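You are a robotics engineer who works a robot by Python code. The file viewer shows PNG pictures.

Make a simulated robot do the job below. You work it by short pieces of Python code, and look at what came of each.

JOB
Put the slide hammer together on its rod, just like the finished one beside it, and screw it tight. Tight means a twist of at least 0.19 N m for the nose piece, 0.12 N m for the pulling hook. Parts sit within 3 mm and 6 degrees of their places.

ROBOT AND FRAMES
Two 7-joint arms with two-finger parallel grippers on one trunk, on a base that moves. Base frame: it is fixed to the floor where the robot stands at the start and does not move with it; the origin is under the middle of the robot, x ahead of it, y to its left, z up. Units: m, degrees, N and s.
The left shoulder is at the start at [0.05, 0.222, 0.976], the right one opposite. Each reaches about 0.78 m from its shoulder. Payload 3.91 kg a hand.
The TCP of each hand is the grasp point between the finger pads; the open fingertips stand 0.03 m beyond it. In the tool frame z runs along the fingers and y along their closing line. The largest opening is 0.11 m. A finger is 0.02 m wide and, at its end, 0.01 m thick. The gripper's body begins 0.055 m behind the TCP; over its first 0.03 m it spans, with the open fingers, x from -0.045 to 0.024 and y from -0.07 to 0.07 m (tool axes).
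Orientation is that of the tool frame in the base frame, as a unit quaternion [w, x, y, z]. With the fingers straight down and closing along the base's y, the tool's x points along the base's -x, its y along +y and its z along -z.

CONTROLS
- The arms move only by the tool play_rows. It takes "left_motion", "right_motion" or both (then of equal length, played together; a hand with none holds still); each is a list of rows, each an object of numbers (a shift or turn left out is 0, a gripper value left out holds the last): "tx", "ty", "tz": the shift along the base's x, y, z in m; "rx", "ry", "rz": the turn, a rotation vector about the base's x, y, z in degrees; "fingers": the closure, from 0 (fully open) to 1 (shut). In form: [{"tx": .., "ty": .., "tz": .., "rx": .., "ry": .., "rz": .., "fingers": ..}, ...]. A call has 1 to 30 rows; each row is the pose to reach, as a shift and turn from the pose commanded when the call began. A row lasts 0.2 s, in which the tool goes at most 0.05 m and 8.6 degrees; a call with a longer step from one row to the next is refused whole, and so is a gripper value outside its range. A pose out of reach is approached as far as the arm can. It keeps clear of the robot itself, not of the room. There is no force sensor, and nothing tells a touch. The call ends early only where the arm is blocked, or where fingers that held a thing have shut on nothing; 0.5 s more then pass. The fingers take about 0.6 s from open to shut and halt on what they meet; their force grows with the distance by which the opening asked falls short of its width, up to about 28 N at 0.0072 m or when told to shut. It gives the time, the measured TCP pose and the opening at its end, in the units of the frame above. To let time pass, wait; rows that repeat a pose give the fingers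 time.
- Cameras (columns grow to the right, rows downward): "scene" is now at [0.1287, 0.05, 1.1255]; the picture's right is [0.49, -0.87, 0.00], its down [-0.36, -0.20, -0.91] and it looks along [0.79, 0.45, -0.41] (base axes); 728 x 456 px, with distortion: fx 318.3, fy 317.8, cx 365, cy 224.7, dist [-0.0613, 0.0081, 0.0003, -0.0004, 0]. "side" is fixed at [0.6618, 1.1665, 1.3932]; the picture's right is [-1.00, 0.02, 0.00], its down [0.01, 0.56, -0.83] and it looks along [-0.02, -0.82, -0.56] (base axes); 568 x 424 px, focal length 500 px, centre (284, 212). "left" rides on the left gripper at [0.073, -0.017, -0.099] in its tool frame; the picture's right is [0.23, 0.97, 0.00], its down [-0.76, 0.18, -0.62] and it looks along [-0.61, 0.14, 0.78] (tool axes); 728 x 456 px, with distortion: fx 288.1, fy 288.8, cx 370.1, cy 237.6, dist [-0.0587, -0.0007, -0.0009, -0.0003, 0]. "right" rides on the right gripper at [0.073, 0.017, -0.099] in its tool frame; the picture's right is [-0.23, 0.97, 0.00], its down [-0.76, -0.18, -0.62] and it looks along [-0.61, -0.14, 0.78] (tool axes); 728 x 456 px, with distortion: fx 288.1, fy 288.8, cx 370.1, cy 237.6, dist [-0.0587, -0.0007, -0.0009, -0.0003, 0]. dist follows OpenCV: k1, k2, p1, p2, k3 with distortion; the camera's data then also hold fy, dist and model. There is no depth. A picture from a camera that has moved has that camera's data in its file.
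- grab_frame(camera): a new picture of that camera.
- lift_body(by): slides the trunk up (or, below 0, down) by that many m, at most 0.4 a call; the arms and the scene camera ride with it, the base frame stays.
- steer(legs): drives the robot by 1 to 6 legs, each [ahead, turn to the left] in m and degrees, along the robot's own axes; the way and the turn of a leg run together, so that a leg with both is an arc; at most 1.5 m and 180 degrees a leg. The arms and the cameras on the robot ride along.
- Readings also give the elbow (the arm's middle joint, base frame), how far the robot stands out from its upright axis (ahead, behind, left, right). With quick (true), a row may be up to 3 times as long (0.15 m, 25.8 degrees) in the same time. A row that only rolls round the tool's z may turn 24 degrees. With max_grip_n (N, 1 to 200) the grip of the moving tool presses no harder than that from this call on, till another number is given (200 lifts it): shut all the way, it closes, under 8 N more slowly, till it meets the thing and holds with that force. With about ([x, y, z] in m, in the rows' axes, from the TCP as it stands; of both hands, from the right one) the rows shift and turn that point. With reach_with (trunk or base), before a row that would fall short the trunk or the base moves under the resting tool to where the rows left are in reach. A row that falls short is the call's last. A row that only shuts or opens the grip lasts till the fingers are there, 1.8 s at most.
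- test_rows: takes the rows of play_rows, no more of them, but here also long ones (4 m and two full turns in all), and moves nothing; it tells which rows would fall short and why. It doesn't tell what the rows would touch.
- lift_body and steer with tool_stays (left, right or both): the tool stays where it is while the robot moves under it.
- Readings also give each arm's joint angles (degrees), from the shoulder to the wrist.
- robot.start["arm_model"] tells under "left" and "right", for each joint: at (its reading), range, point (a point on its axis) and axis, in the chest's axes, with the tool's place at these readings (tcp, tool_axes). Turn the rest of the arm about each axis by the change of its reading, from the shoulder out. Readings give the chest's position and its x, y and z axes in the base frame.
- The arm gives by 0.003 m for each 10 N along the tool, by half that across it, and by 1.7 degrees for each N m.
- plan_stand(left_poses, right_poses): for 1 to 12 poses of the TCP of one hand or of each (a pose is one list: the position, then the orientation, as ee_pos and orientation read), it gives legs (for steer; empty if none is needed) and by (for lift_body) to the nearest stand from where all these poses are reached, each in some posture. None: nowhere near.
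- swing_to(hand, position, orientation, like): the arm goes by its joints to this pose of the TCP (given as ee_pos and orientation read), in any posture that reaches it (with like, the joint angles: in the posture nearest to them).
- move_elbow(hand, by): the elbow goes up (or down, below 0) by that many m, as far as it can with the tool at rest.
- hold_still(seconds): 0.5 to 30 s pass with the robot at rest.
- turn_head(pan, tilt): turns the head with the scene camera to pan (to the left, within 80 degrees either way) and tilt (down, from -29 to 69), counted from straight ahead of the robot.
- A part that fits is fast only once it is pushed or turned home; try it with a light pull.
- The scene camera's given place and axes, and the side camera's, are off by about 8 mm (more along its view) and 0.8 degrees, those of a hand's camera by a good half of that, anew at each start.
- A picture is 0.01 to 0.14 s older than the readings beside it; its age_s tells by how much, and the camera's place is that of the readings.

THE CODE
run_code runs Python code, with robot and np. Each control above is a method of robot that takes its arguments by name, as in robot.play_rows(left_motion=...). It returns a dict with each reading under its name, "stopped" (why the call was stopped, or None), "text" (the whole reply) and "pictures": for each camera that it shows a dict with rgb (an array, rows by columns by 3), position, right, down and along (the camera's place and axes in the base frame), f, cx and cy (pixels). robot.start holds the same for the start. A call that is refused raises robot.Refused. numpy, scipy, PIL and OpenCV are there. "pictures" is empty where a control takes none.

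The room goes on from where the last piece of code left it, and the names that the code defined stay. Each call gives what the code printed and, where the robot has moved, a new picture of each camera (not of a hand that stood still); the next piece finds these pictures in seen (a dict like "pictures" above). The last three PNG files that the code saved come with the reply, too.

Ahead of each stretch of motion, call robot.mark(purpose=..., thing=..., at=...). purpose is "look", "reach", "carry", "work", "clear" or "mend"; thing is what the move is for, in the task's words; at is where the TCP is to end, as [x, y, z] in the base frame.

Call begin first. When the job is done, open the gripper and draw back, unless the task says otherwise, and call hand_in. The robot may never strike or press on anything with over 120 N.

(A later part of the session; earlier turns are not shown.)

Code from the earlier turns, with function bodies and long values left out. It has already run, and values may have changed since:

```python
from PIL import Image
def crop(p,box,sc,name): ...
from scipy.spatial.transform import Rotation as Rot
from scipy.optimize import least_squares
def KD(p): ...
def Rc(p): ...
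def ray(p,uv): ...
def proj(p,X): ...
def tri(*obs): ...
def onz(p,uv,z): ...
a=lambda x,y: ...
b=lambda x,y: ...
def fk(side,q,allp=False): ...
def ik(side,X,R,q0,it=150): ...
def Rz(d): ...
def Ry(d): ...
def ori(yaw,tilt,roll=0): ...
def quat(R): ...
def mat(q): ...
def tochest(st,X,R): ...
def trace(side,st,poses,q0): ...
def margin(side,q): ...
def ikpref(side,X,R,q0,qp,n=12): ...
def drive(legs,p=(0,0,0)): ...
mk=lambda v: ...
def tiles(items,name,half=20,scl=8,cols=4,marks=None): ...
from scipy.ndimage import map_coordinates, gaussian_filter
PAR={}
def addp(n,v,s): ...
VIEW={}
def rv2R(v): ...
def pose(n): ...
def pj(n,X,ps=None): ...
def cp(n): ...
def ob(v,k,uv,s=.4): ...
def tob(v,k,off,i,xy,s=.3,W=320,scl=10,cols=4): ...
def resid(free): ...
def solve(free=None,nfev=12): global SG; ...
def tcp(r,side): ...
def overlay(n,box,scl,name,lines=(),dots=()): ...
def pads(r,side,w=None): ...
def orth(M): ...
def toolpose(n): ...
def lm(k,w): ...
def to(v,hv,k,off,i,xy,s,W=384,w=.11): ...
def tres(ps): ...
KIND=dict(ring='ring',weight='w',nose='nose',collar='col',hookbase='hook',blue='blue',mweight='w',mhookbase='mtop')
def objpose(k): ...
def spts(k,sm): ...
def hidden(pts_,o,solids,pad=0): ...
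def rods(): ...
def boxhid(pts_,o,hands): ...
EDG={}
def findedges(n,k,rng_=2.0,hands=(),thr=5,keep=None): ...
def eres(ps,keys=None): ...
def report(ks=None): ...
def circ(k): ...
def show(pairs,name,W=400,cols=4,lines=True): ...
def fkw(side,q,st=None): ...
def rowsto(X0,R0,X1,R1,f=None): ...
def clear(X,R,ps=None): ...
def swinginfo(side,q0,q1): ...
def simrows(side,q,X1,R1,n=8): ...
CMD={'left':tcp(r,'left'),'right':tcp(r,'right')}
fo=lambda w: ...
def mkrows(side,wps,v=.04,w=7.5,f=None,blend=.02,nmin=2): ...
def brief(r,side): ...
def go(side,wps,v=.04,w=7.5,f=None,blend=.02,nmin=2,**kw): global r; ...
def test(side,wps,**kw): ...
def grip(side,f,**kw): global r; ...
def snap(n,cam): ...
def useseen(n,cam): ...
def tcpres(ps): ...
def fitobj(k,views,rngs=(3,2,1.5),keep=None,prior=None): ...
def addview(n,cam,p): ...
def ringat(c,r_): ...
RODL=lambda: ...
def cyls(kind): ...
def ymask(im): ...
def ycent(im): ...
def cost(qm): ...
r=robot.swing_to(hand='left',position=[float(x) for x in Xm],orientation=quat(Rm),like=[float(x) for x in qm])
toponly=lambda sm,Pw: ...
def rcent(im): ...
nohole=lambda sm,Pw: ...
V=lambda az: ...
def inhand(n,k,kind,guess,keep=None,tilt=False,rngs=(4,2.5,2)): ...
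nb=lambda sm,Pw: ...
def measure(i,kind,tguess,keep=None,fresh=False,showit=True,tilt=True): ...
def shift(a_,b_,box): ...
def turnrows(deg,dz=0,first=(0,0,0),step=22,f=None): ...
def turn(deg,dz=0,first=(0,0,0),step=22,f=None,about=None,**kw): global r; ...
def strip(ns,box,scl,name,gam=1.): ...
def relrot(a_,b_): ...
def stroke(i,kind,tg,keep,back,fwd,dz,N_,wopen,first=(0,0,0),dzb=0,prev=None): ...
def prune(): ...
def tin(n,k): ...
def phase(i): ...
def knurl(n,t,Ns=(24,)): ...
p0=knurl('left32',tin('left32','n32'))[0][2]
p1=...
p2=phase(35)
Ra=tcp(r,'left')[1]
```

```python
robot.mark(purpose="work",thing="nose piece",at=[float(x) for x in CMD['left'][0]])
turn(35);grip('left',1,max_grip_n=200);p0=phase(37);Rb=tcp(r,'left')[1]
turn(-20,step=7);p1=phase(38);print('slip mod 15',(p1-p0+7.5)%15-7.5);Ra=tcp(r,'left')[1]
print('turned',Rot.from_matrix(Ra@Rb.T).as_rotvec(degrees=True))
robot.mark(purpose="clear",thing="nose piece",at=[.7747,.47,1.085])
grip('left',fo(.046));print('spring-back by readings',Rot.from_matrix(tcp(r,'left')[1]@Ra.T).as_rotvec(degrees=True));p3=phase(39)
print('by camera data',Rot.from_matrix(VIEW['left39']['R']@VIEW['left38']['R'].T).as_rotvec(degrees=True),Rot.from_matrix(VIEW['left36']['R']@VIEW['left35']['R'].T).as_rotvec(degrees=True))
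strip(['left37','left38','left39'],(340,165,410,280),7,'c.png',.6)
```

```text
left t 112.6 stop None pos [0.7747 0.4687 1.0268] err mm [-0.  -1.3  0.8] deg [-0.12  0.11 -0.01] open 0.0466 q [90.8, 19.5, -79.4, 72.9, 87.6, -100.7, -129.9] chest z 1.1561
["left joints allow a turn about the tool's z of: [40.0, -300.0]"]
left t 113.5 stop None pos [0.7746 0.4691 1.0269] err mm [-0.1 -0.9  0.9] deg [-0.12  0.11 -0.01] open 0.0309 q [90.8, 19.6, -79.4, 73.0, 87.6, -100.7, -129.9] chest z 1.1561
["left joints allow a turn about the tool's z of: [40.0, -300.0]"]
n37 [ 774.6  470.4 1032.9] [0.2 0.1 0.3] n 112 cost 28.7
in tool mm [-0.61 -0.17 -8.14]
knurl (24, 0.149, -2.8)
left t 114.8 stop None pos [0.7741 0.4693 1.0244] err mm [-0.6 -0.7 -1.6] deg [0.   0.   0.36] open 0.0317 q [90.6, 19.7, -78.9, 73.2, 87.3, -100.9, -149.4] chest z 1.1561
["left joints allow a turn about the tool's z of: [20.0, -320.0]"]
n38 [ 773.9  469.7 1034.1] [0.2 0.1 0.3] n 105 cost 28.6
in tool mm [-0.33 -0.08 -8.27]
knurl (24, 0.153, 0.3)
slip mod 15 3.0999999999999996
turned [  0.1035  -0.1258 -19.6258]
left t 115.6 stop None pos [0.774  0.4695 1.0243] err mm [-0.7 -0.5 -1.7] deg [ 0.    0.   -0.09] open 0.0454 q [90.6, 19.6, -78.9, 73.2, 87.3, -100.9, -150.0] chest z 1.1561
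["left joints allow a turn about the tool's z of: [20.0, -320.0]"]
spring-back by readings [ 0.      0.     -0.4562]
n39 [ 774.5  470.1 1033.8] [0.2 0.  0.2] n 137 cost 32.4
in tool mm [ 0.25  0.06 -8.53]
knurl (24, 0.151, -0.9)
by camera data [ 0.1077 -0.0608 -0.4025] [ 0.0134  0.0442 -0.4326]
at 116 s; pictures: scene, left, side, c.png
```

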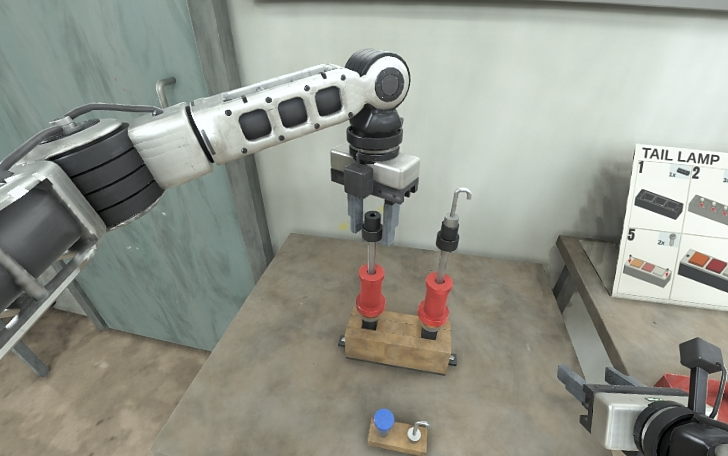

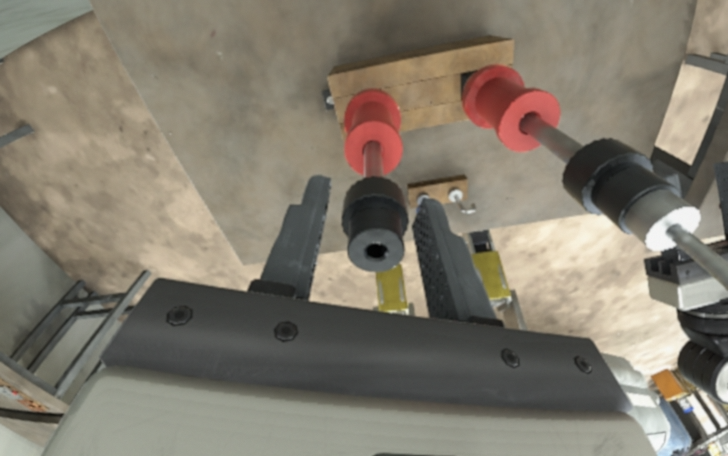

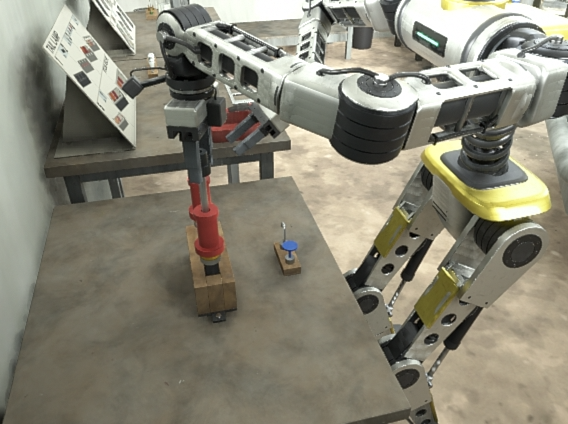

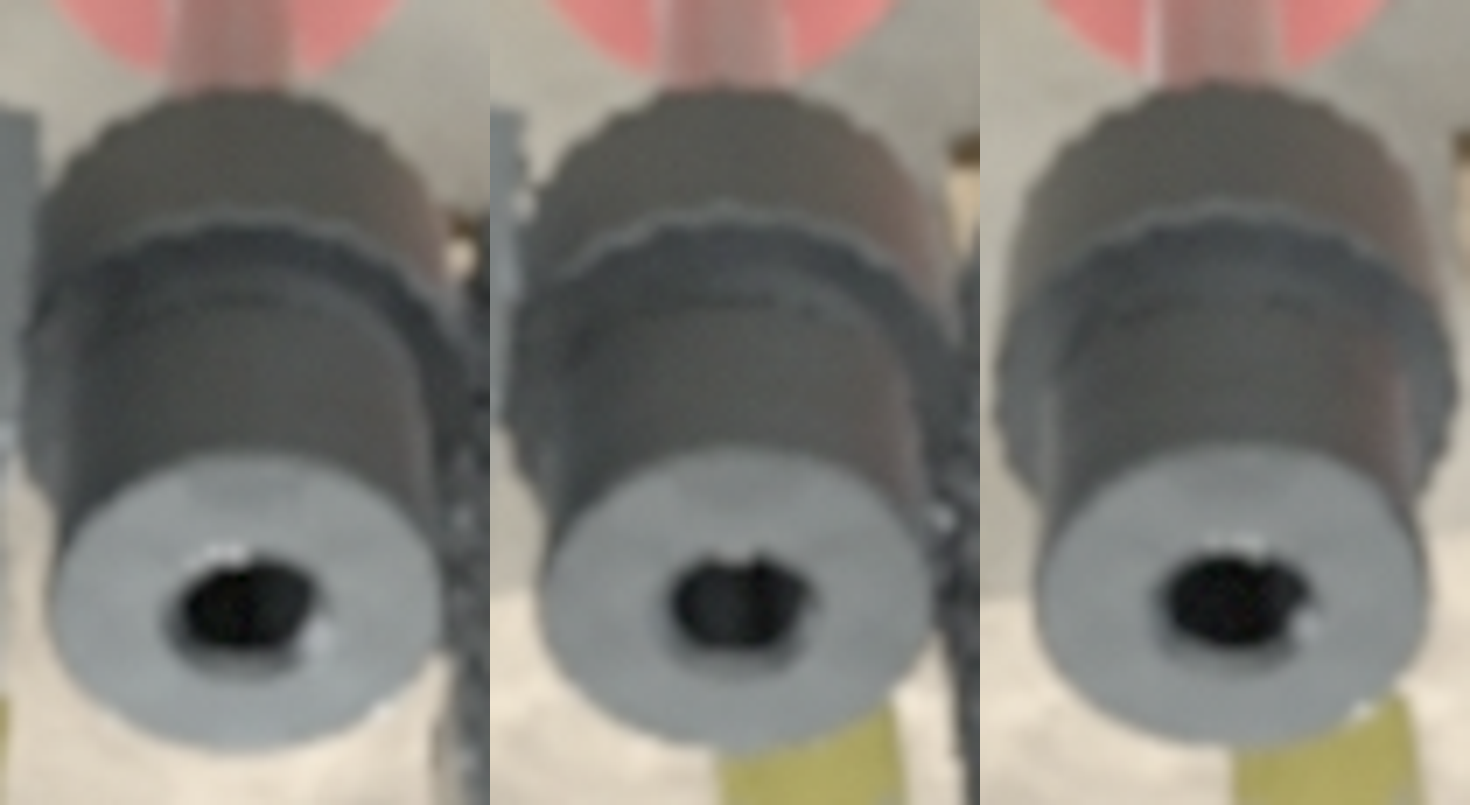

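```python
k=measure(40,'nose',np.array([0,0,-.008]),nb,fresh=False,tilt=False,showit=False);NOSE=PAR[k][:3].copy();CMDN=CMD['left'][0].copy();prune()
c0,R0=CMD['left'];print('az',np.degrees(np.arctan2(R0[1,0],R0[0,0])))
HP=np.array([[x,y,z] for x,z in((.024,-.055),(-.045,-.055),(.03,-.11),(-.045,-.11)) for y in(-.065,0,.065)]+[[.09,0,-.09],[.09,-.035,-.09],[.115,0,-.115],[.11,-.04,-.115]])
H=PAR['hookbase'].copy();gH=np.r_[H[:2],H[2]-.012+.0015+.029];preH=gH+[0,0,.045];RH=V(102.6)
wps=[(c0-.06*R0[:,0]+[0,0,.005],R0),(np.array([.655,.38,.96]),V(55)),(preH+[0,0,.04],V(97)),(preH,RH)]
rows,Xr,Rr=mkrows('left',wps,w=14,blend=.012);print([round(float(clear(x,y)),3) for x,y in zip(Xr,Rr)])
if test('left',wps+[(gH,RH)],w=14,blend=.012) and min(clear(x,y) for x,y in zip(Xr[3:],Rr[3:]))>.015:
    robot.mark(purpose="reach",thing="pulling hook",at=[float(x) for x in gH])
    try:go('left',wps,w=14,blend=.012)
    except robot.Refused as e:print(e);go('left',wps,w=8.3,blend=.012)
```

```text
m40 [ 774.5  469.7 1034.2    0.5    0.2] [0.1 0.1 0.2 1.  1. ]
tool [0.7741 0.4698 1.0256] cmd [0.7747 0.47   1.026 ] in tool [ 0.34  0.01 -8.6 ]
az -11.499999999999991
[0.024, 0.051, 0.052, 0.044, 0.038, 0.04, 0.046, 0.051, 0.059, 0.069, 0.075, 0.076]
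13 every row is in reach clear 0.024
row 3 steps farther than a row can; nothing moved
left t 119.8 stop None pos [0.6384 0.3422 0.8142] err mm [-0.9  2.9 -0.5] deg [-0.18  0.14  0.15] open 0.0454 q [66.5, 14.0, -92.3, 97.2, 66.5, -85.0, -4.2] chest z 1.1553
["left joints allow a turn about the tool's z of: [170.0, -200.0]"]
at 120 s; pictures: scene, left, side
```

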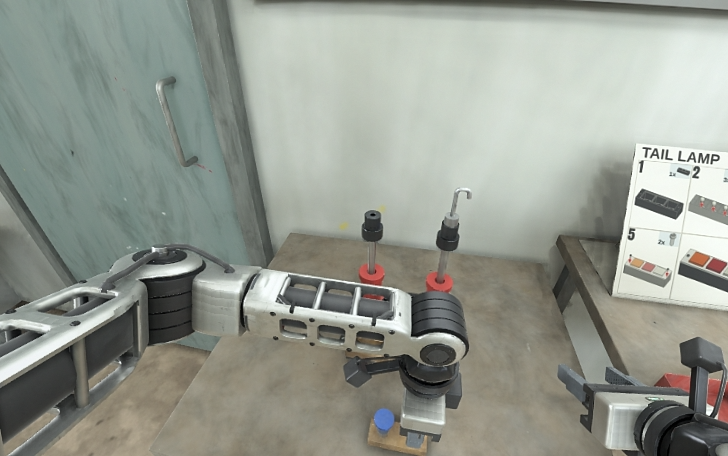

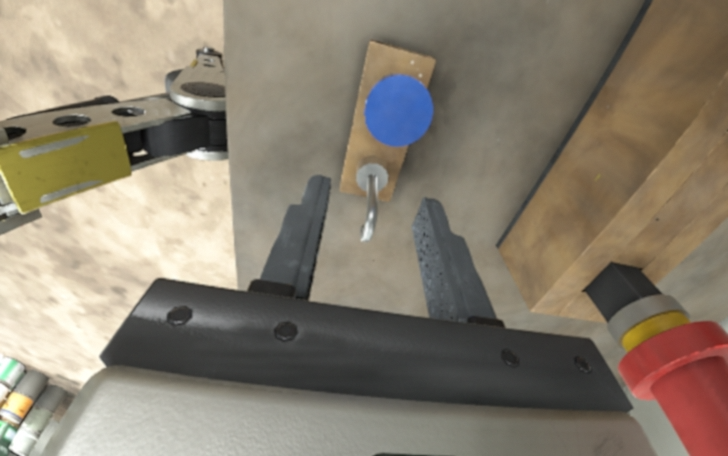

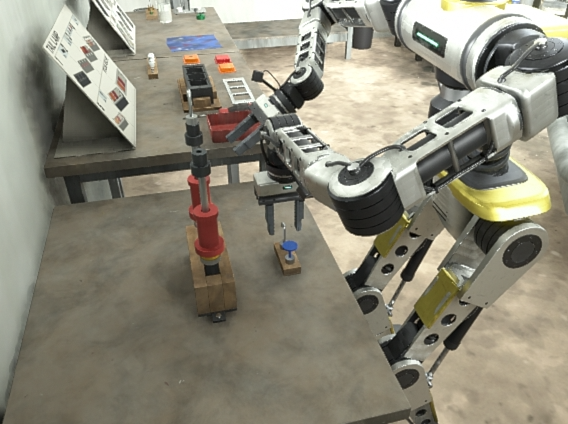

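```python
for c in('left','side','scene'):useseen(c+'41',c)
for it_ in range(3):
    for k in('hookbase','blue'):findedges('left41',k,[4,2.5,2][it_],keep=toponly)
    solve(['v_left41'],nfev=10)
solve(['v_left41','hookbase','blue'],nfev=10);report(['v_left41','hookbase','blue'])
X,R=toolpose('left41');print(X,CMD['left'][0],'hook - tool',PAR['hookbase']-X,R.T@(PAR['hookbase']-X))
addp('noseF',np.r_[NOSE,0,0],[.01]*3+[.01]*2);KIND['noseF']='nose'
for it_ in range(3):
    for n in('side41','scene41'):findedges(n,'noseF',1.5,keep=nb)
    for j in('mhookbase','blue'):findedges('scene41',j,1.5)
    solve(['noseF','v_scene41'],nfev=10)
report(['noseF'])
show([('left41','hookbase'),('left41','blue'),('side41','noseF'),('scene41','noseF')],'a.png')
strip(['left41'],(330,140,420,250),8,'b.png')
```

```text
v_left41 [ 0.9 -0.7  0.1  0.6  0.1  0.3] [0.2 0.3 0.3 1.4 1.3 1.4]
hookbase [639.4 339.2 751.2] [0.2 0.1 0.3]
blue [629.3 386.  780.7] [0.1 0.  0.2]
[0.6393 0.3422 0.814 ] [0.6393 0.3393 0.8147] hook - tool [ 0.0001 -0.0029 -0.0628] [-0.0026 -0.0003  0.0628]
noseF [ 774.2  469.9 1034.3   -0.4   -5.4] [0.3 0.3 0.2 7.4 7.9]
at 120 s; pictures: a.png, b.png
```

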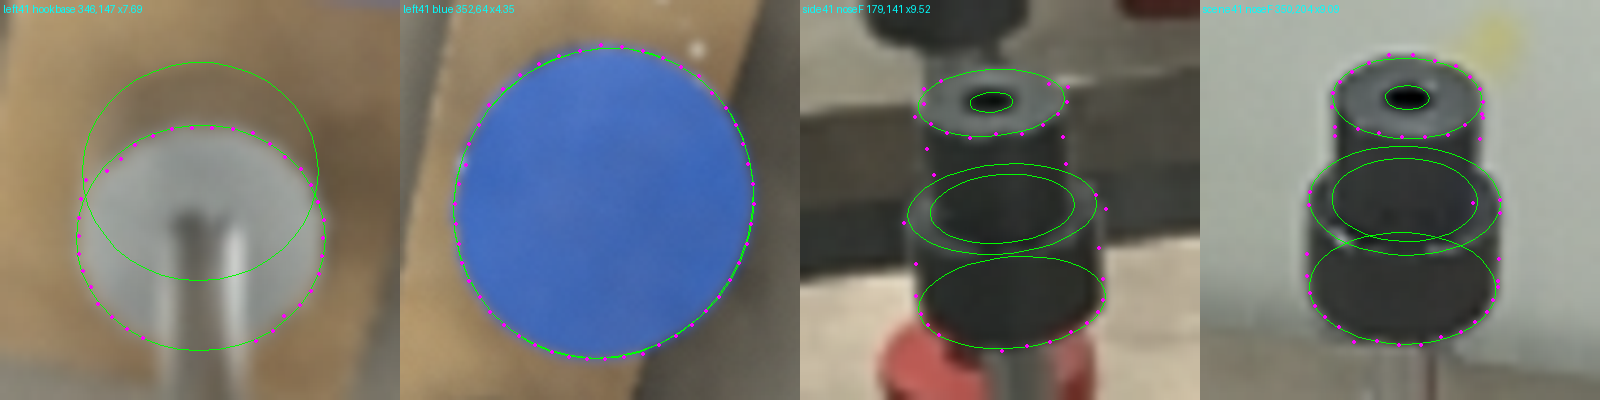

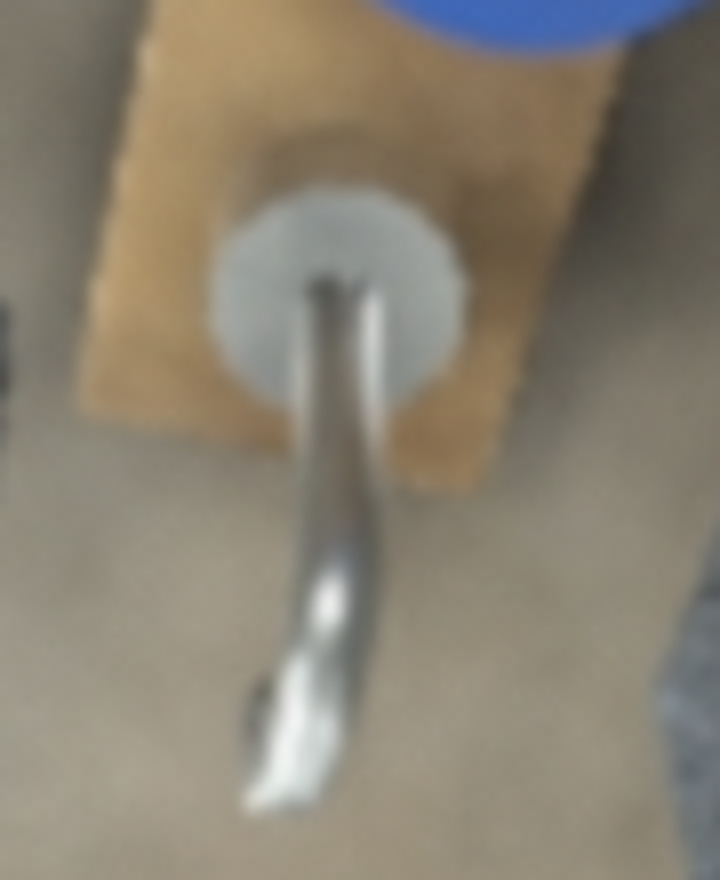

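```python
c0=CMD['left'][0].copy()
go('left',[(c0+[0,-.0015,-.028],RH)],v=.018,f=fo(.038))
snap('left42','left');t=inhand('left42','n42','hook',PAR['hookbase'],toponly)
X,R=toolpose('left42');o,dv=ray(cp('left42'),pj('left42',PAR['n42'])[0]);zt=(X[2]+r['left_ee_pos'][2]+CMD['left'][0][2])/3-PAR['hookbase'][2]
ol=R.T@(o-X);dl=R.T@dv;t2=ol+dl*(zt-ol[2])/dl[2];print('by known height',t2*1000)
if np.abs(t2[:2]).max()<.004 and len(EDG[('left42','n42')][0])>15:
    go('left',[(CMD['left'][0]+RH@[t2[0],t2[1],t2[2]-.0182],RH)],v=.012)
    snap('left43','left');t=inhand('left43','n43','hook',PAR['hookbase'],toponly)
    show([('left43','n43')],'a.png',W=600)
```

```text
left t 120.8 stop None pos [0.6403 0.3381 0.7851] err mm [ 1.   0.3 -1.6] deg [-0.05 -0.25  0.22] open 0.0375 q [63.9, 12.7, -94.3, 93.9, 63.4, -82.2, -4.9] chest z 1.1553
["left joints allow a turn about the tool's z of: [170.0, -210.0]"]
n42 [639.  339.5 750.7] [0.3 0.5 1.1] n 42 cost 2.9
in tool mm [ 1.43 -0.5  34.75]
by known height [ 1.5416 -0.5261 34.5432]
left t 121.6 stop None pos [0.6373 0.3394 0.7699] err mm [-1.2  0.2 -0.4] deg [-0.07 -0.09  0.22] open 0.0375 q [62.4, 12.6, -95.2, 92.3, 62.0, -80.5, -5.5] chest z 1.1553
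["left joints allow a turn about the tool's z of: [170.0, -210.0]"]
n43 [638.7 339.3 750.6] [0.3 0.5 0.8] n 44 cost 5.9
in tool mm [-0.24  1.21 20.49]
at 122 s; pictures: scene, left, side, a.png
```

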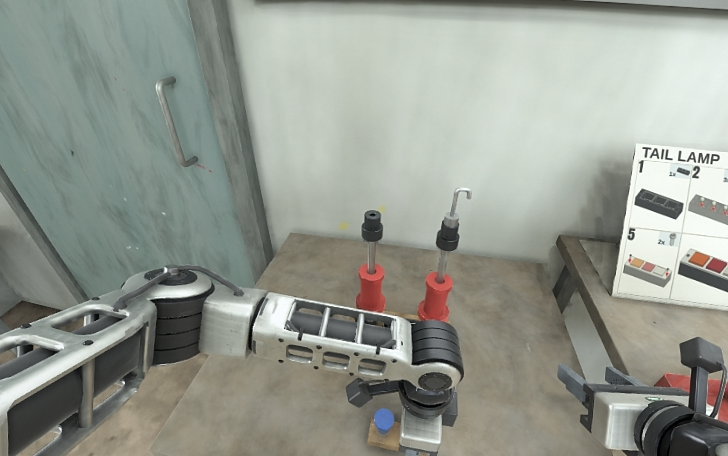

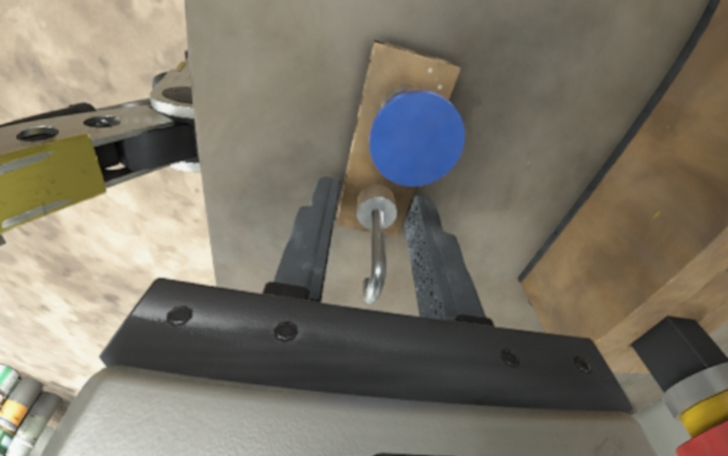

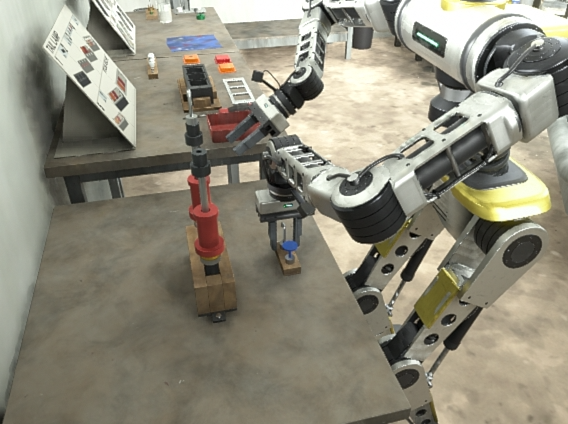

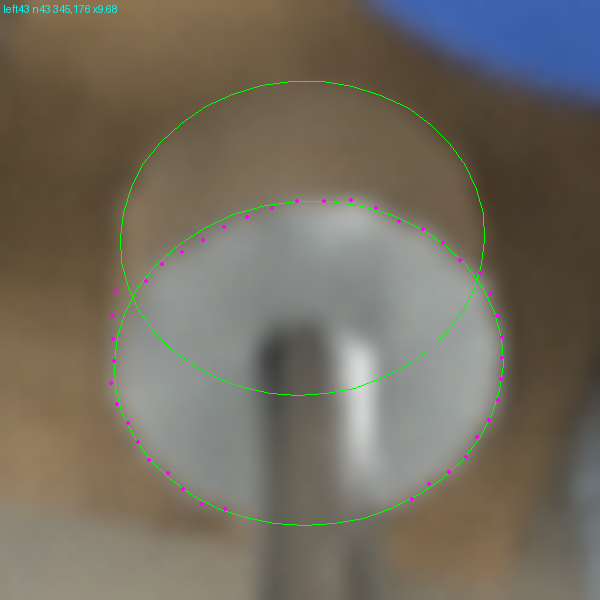

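```python
go('left',[(CMD['left'][0]+RH@[0,.0008,.0008],RH)],f=1,nmin=4,max_grip_n=12)
snap('left44','left');t=inhand('left44','n44','hook',PAR['hookbase'],toponly)
if .017<r['left_opening']<.0215:
    robot.mark(purpose="carry",thing="pulling hook",at=[.7745,.47,1.07])
    go('left',[(CMD['left'][0]+[0,0,.06],RH)],v=.02)
```

```text
left t 123.6 stop None pos [0.6379 0.34   0.7705] err mm [-1.4  0.7  1. ] deg [-0.25  0.05  0.15] open 0.019 q [62.3, 12.5, -95.0, 91.9, 62.5, -80.5, -6.0] chest z 1.1553
["left joints allow a turn about the tool's z of: [170.0, -210.0]"]
n44 [635.1 343.6 760.9] [0.7 1.  1.8] n 22 cost 3.3
in tool mm [ 5.31 -1.96  9.19]
left t 125.0 stop None pos [0.6407 0.3403 0.8299] err mm [1.4 1.  0.4] deg [-0.25  0.05  0.15] open 0.019 q [68.1, 13.8, -91.5, 98.3, 68.1, -86.4, -3.5] chest z 1.156
["left joints allow a turn about the tool's z of: [170.0, -200.0]"]
at 125 s; pictures: scene, left, side
```

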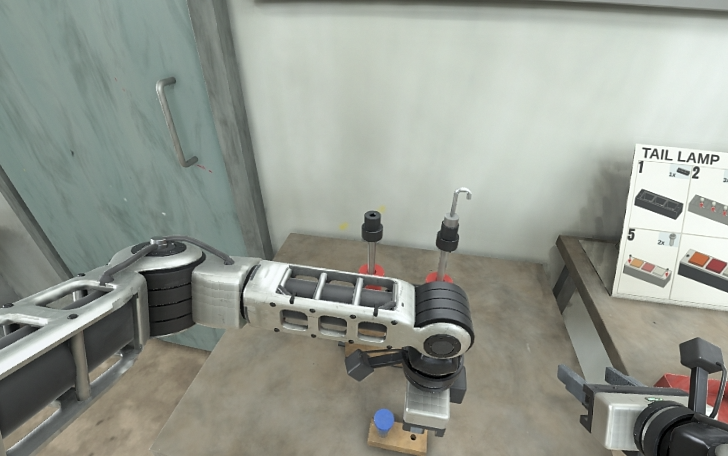

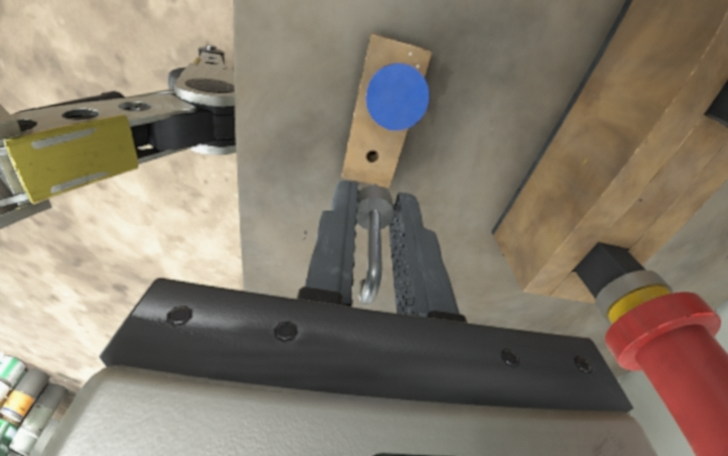

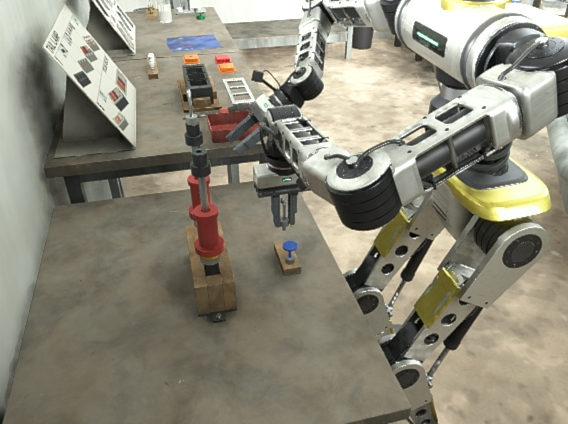

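```python
for c in('left','side'):useseen(c+'45',c)
snap('right45','right');prune()
X,R=toolpose('left45');addp('n45',X+R@[0,0,.0195],[.003,.003,.0005]);KIND['n45']='hook';fitobj('n45',['left45'],(3,2,2));tH=tin('left45','n45');print(tH)
ax=[PAR['n45']+[0,0,-z] for z in(0,.012,.017,.022,.027,.032)]
i1=overlay('left45',(340,170,410,310),6,None,circ('n45'),[ax]);i2=overlay('side45',(266,195,301,237),20,None,circ('n45'),[ax])
u=pj('right45',PAR['n45'])[0].astype(int);i3=overlay('right45',(u[0]-70,u[1]-52,u[0]+40,u[1]+53),8,None,circ('n45'),[ax])
Image.fromarray(np.hstack([np.array(i) for i in(i1,i2,i3)])).save('a.png')
```

```text
n45 [638.7 339.3 809.5] [0.2 0.3 0.5] n 43 cost 5.2
[-0.0004 -0.0004  0.0198]
at 125 s; pictures: a.png
```

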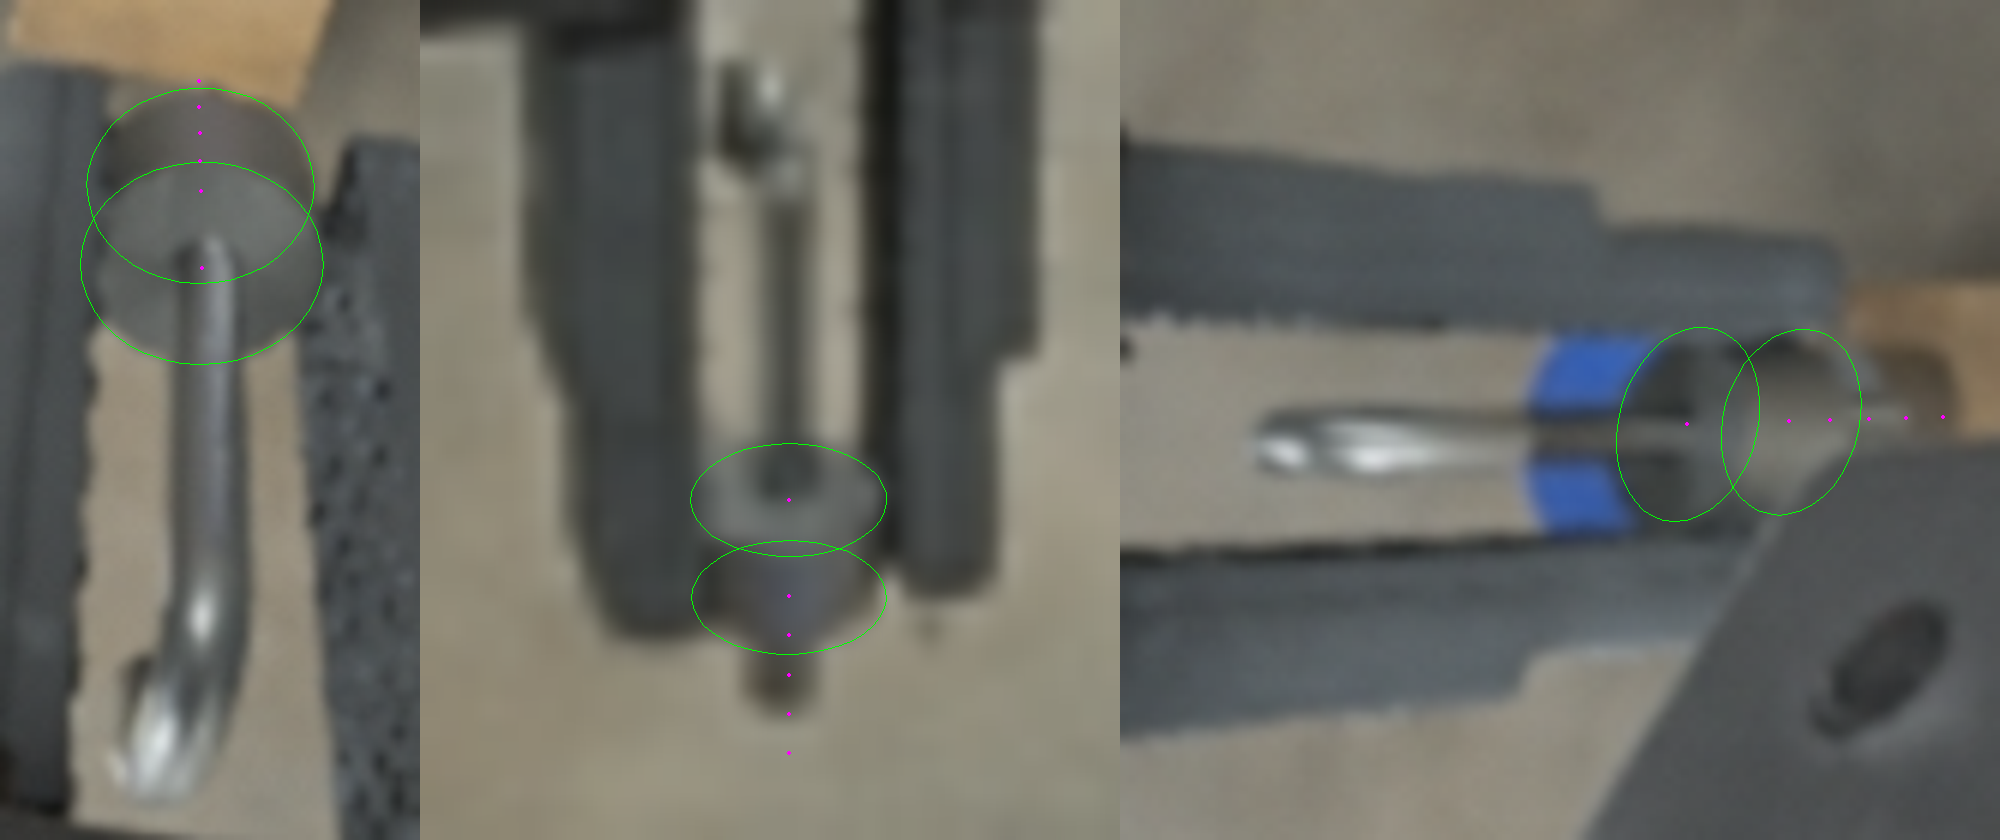

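```python
_mk=mkrows
def mkrows(*a_,**k_):
    rows,Xr,Rr=_mk(*a_,**k_);prev=np.zeros(3)
    for x in rows:
        v=np.array([x['rx'],x['ry'],x['rz']]);n=np.linalg.norm(v)
        if n>1:
            v2=v*(n-360)/n
            if np.linalg.norm(v2-prev)<np.linalg.norm(v-prev):v=v2
        x['rx'],x['ry'],x['rz']=map(float,v);prev=v
    return rows,Xr,Rr
RK=V(300);topH=np.array([.7746,.4698,1.0865])
wps=[(np.array([.665,.385,.98]),V(195)),(np.array([.735,.455,1.098]),V(268)),(topH+[-.003,-.001,.012],V(292)),(topH,RK)]
if test('left',wps+[(topH-[0,0,.02],RK)],w=8.4,blend=.012):
    go('left',wps,w=8.4,blend=.012)
```

```text
26 every row is in reach clear 0.016
left t 130.4 stop None pos [0.7752 0.4708 1.086 ] err mm [ 0.6  1.  -0.5] deg [-0.14  0.21 -0.  ] open 0.019 q [101.0, 18.4, -84.0, 68.8, 96.7, -102.5, 160.1] chest z 1.1558
["left joints allow a turn about the tool's z of: [330.0, -10.0]"]
at 130 s; pictures: scene, left, side
```

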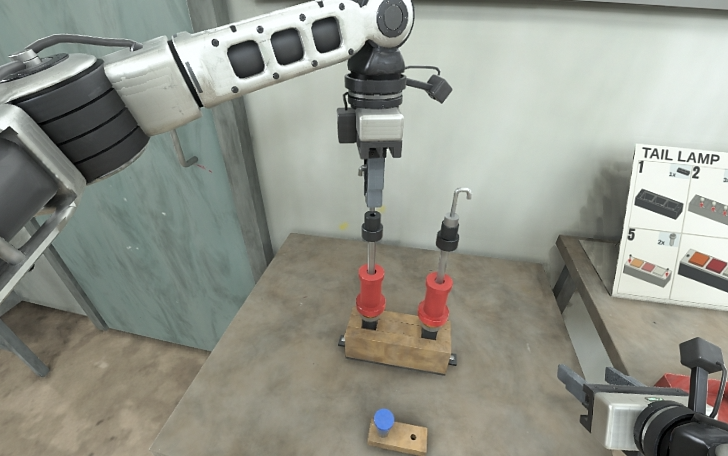

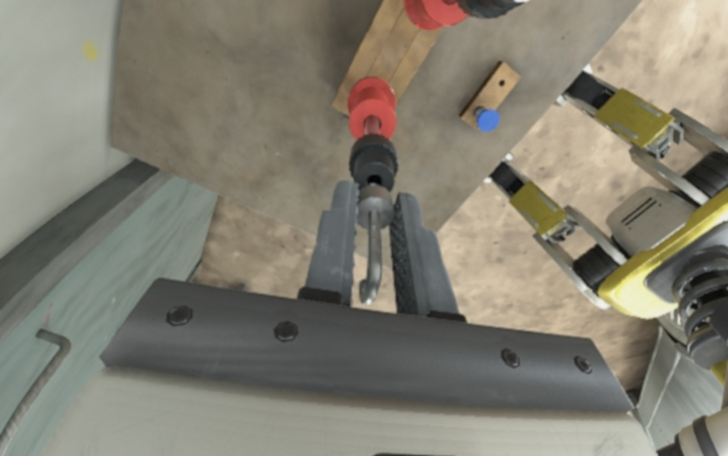

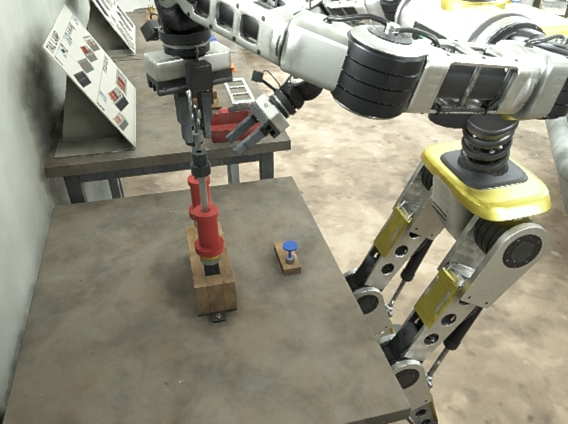

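```python
def rods():return [(PAR['mweight'],.008,.1,0),(PAR['mhookbase'],.004,.05,0)]
def mhook(i,tg,fresh=False,pic=True):
    for c in('left','side','scene'):(snap if fresh else useseen)(c+str(i),c)
    L,Sd,Sc=[c+str(i) for c in('left','side','scene')];k='m%s'%i;X,R=toolpose(L)
    addp(k,np.r_[X+R@tg,0,0],[.003]*3+[.002]*2);KIND[k]='hook'
    kn=lambda n:(lambda sm,Pw:(sm[:,0]<2)&~hidden(Pw,pose(n)[0],[(PAR[k],.0115,0,-.013),(PAR[k],.005,.045,-.027)]))
    kh=lambda n:(lambda sm,Pw:~hidden(Pw,pose(n)[0],[(PAR[k],.004,.045,0)]))
    for it_ in range(3):
        rg_=[3,2,2][it_]
        for n in(L,Sd,Sc):findedges(n,k,rg_ if n==L else 1.5,keep=kh(n));findedges(n,'noseF',rg_ if n==L else 1.5,keep=kn(n))
        for j in('mhookbase','mweight','blue'):findedges(Sc,j,1.5)
        solve([k,'v_'+L,'v_'+Sc],nfev=8)
    X,R=toolpose(L);print('collar top - nose top mm',((PAR[k]-PAR['noseF'])[:3]*1000).round(2),'tool',X,'cmd',CMD['left'][0],'in tool',(tin(L,k)*1000).round(2))
    if pic:
        ls=circ(k)+circ('noseF')[:1]+[ringat(PAR[k][:3]-[0,0,.026],.004),ringat(PAR['noseF'][:3],.004)]
        for nm,l_ in(('a.png',ls),('b.png',[])):
            Image.fromarray(np.hstack([np.array(x) for x in(overlay(L,(335,125,415,265),6,None,l_),overlay(Sd,(175,95,220,165),12,None,l_),overlay(Sc,(350,170,395,240),12,None,l_))])).save(nm)
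    return k
prune();k=mhook(46,tH)
```

```text
collar top - nose top mm [ 0.13  0.79 32.85] tool [0.7742 0.4703 1.0871] cmd [0.7746 0.4698 1.0865] in tool [-0.3  -0.28 19.91]
at 130 s; pictures: a.png, b.png
```

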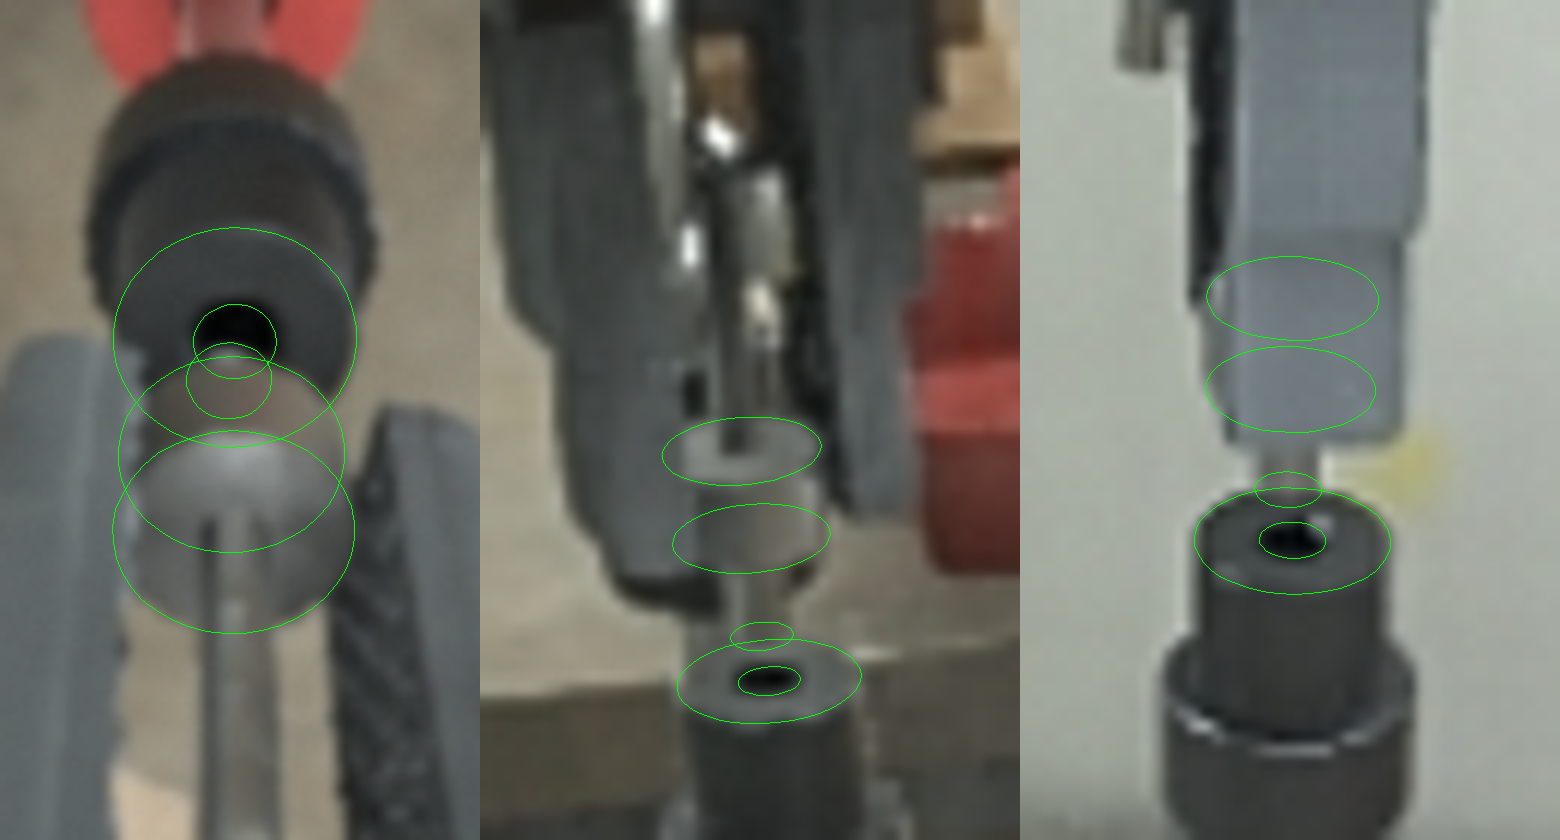

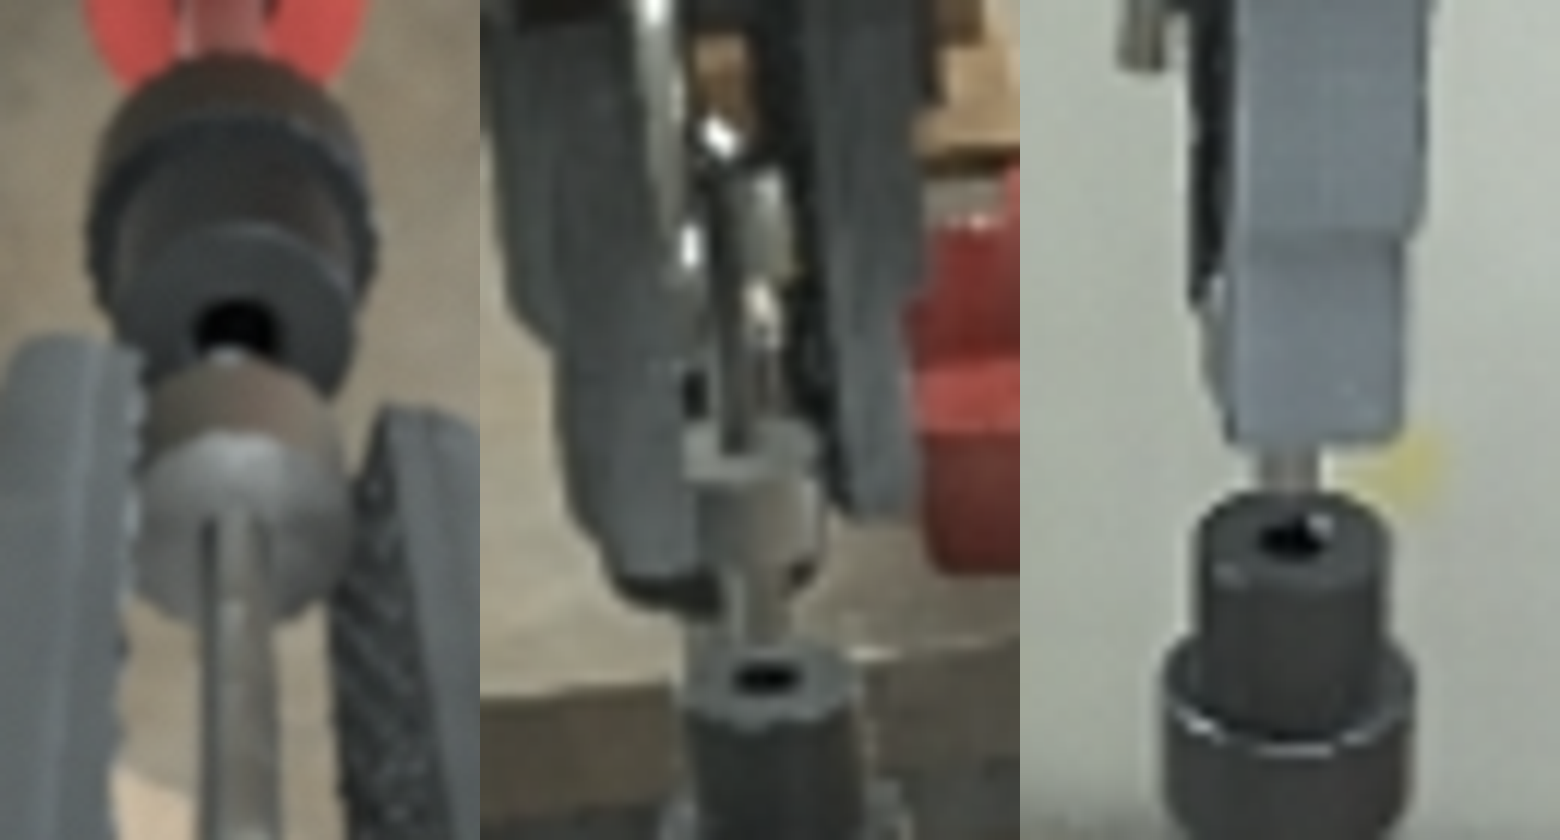

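```python
c0=CMD['left'][0].copy();d=np.array([-.0003,-.0007,0])
go('left',[(c0+d+[0,0,-.004],RK),(c0+d+[0,0,-.012],RK)],v=.005,blend=0,f=1,max_grip_n=18)
k=mhook(47,tH,fresh=True);print('slip px',shift('left46','left47',(360,262,386,304)))
```

```text
left t 131.5 stop None pos [0.7747 0.469  1.0746] err mm [ 0.4 -0.1  0.1] deg [-0.14  0.21 -0.  ] open 0.0188 q [100.5, 18.9, -85.6, 70.0, 97.0, -100.6, 160.5] chest z 1.156
["left joints allow a turn about the tool's z of: [330.0, -10.0]"]
collar top - nose top mm [-0.52 -0.42 20.59] tool [0.774  0.4691 1.0749] cmd [0.7743 0.4691 1.0745] in tool [-0.48  0.01 19.97]
slip px (array([-0.04,  0.13]), 0.993)
at 132 s; pictures: scene, left, side, a.png, b.png
```

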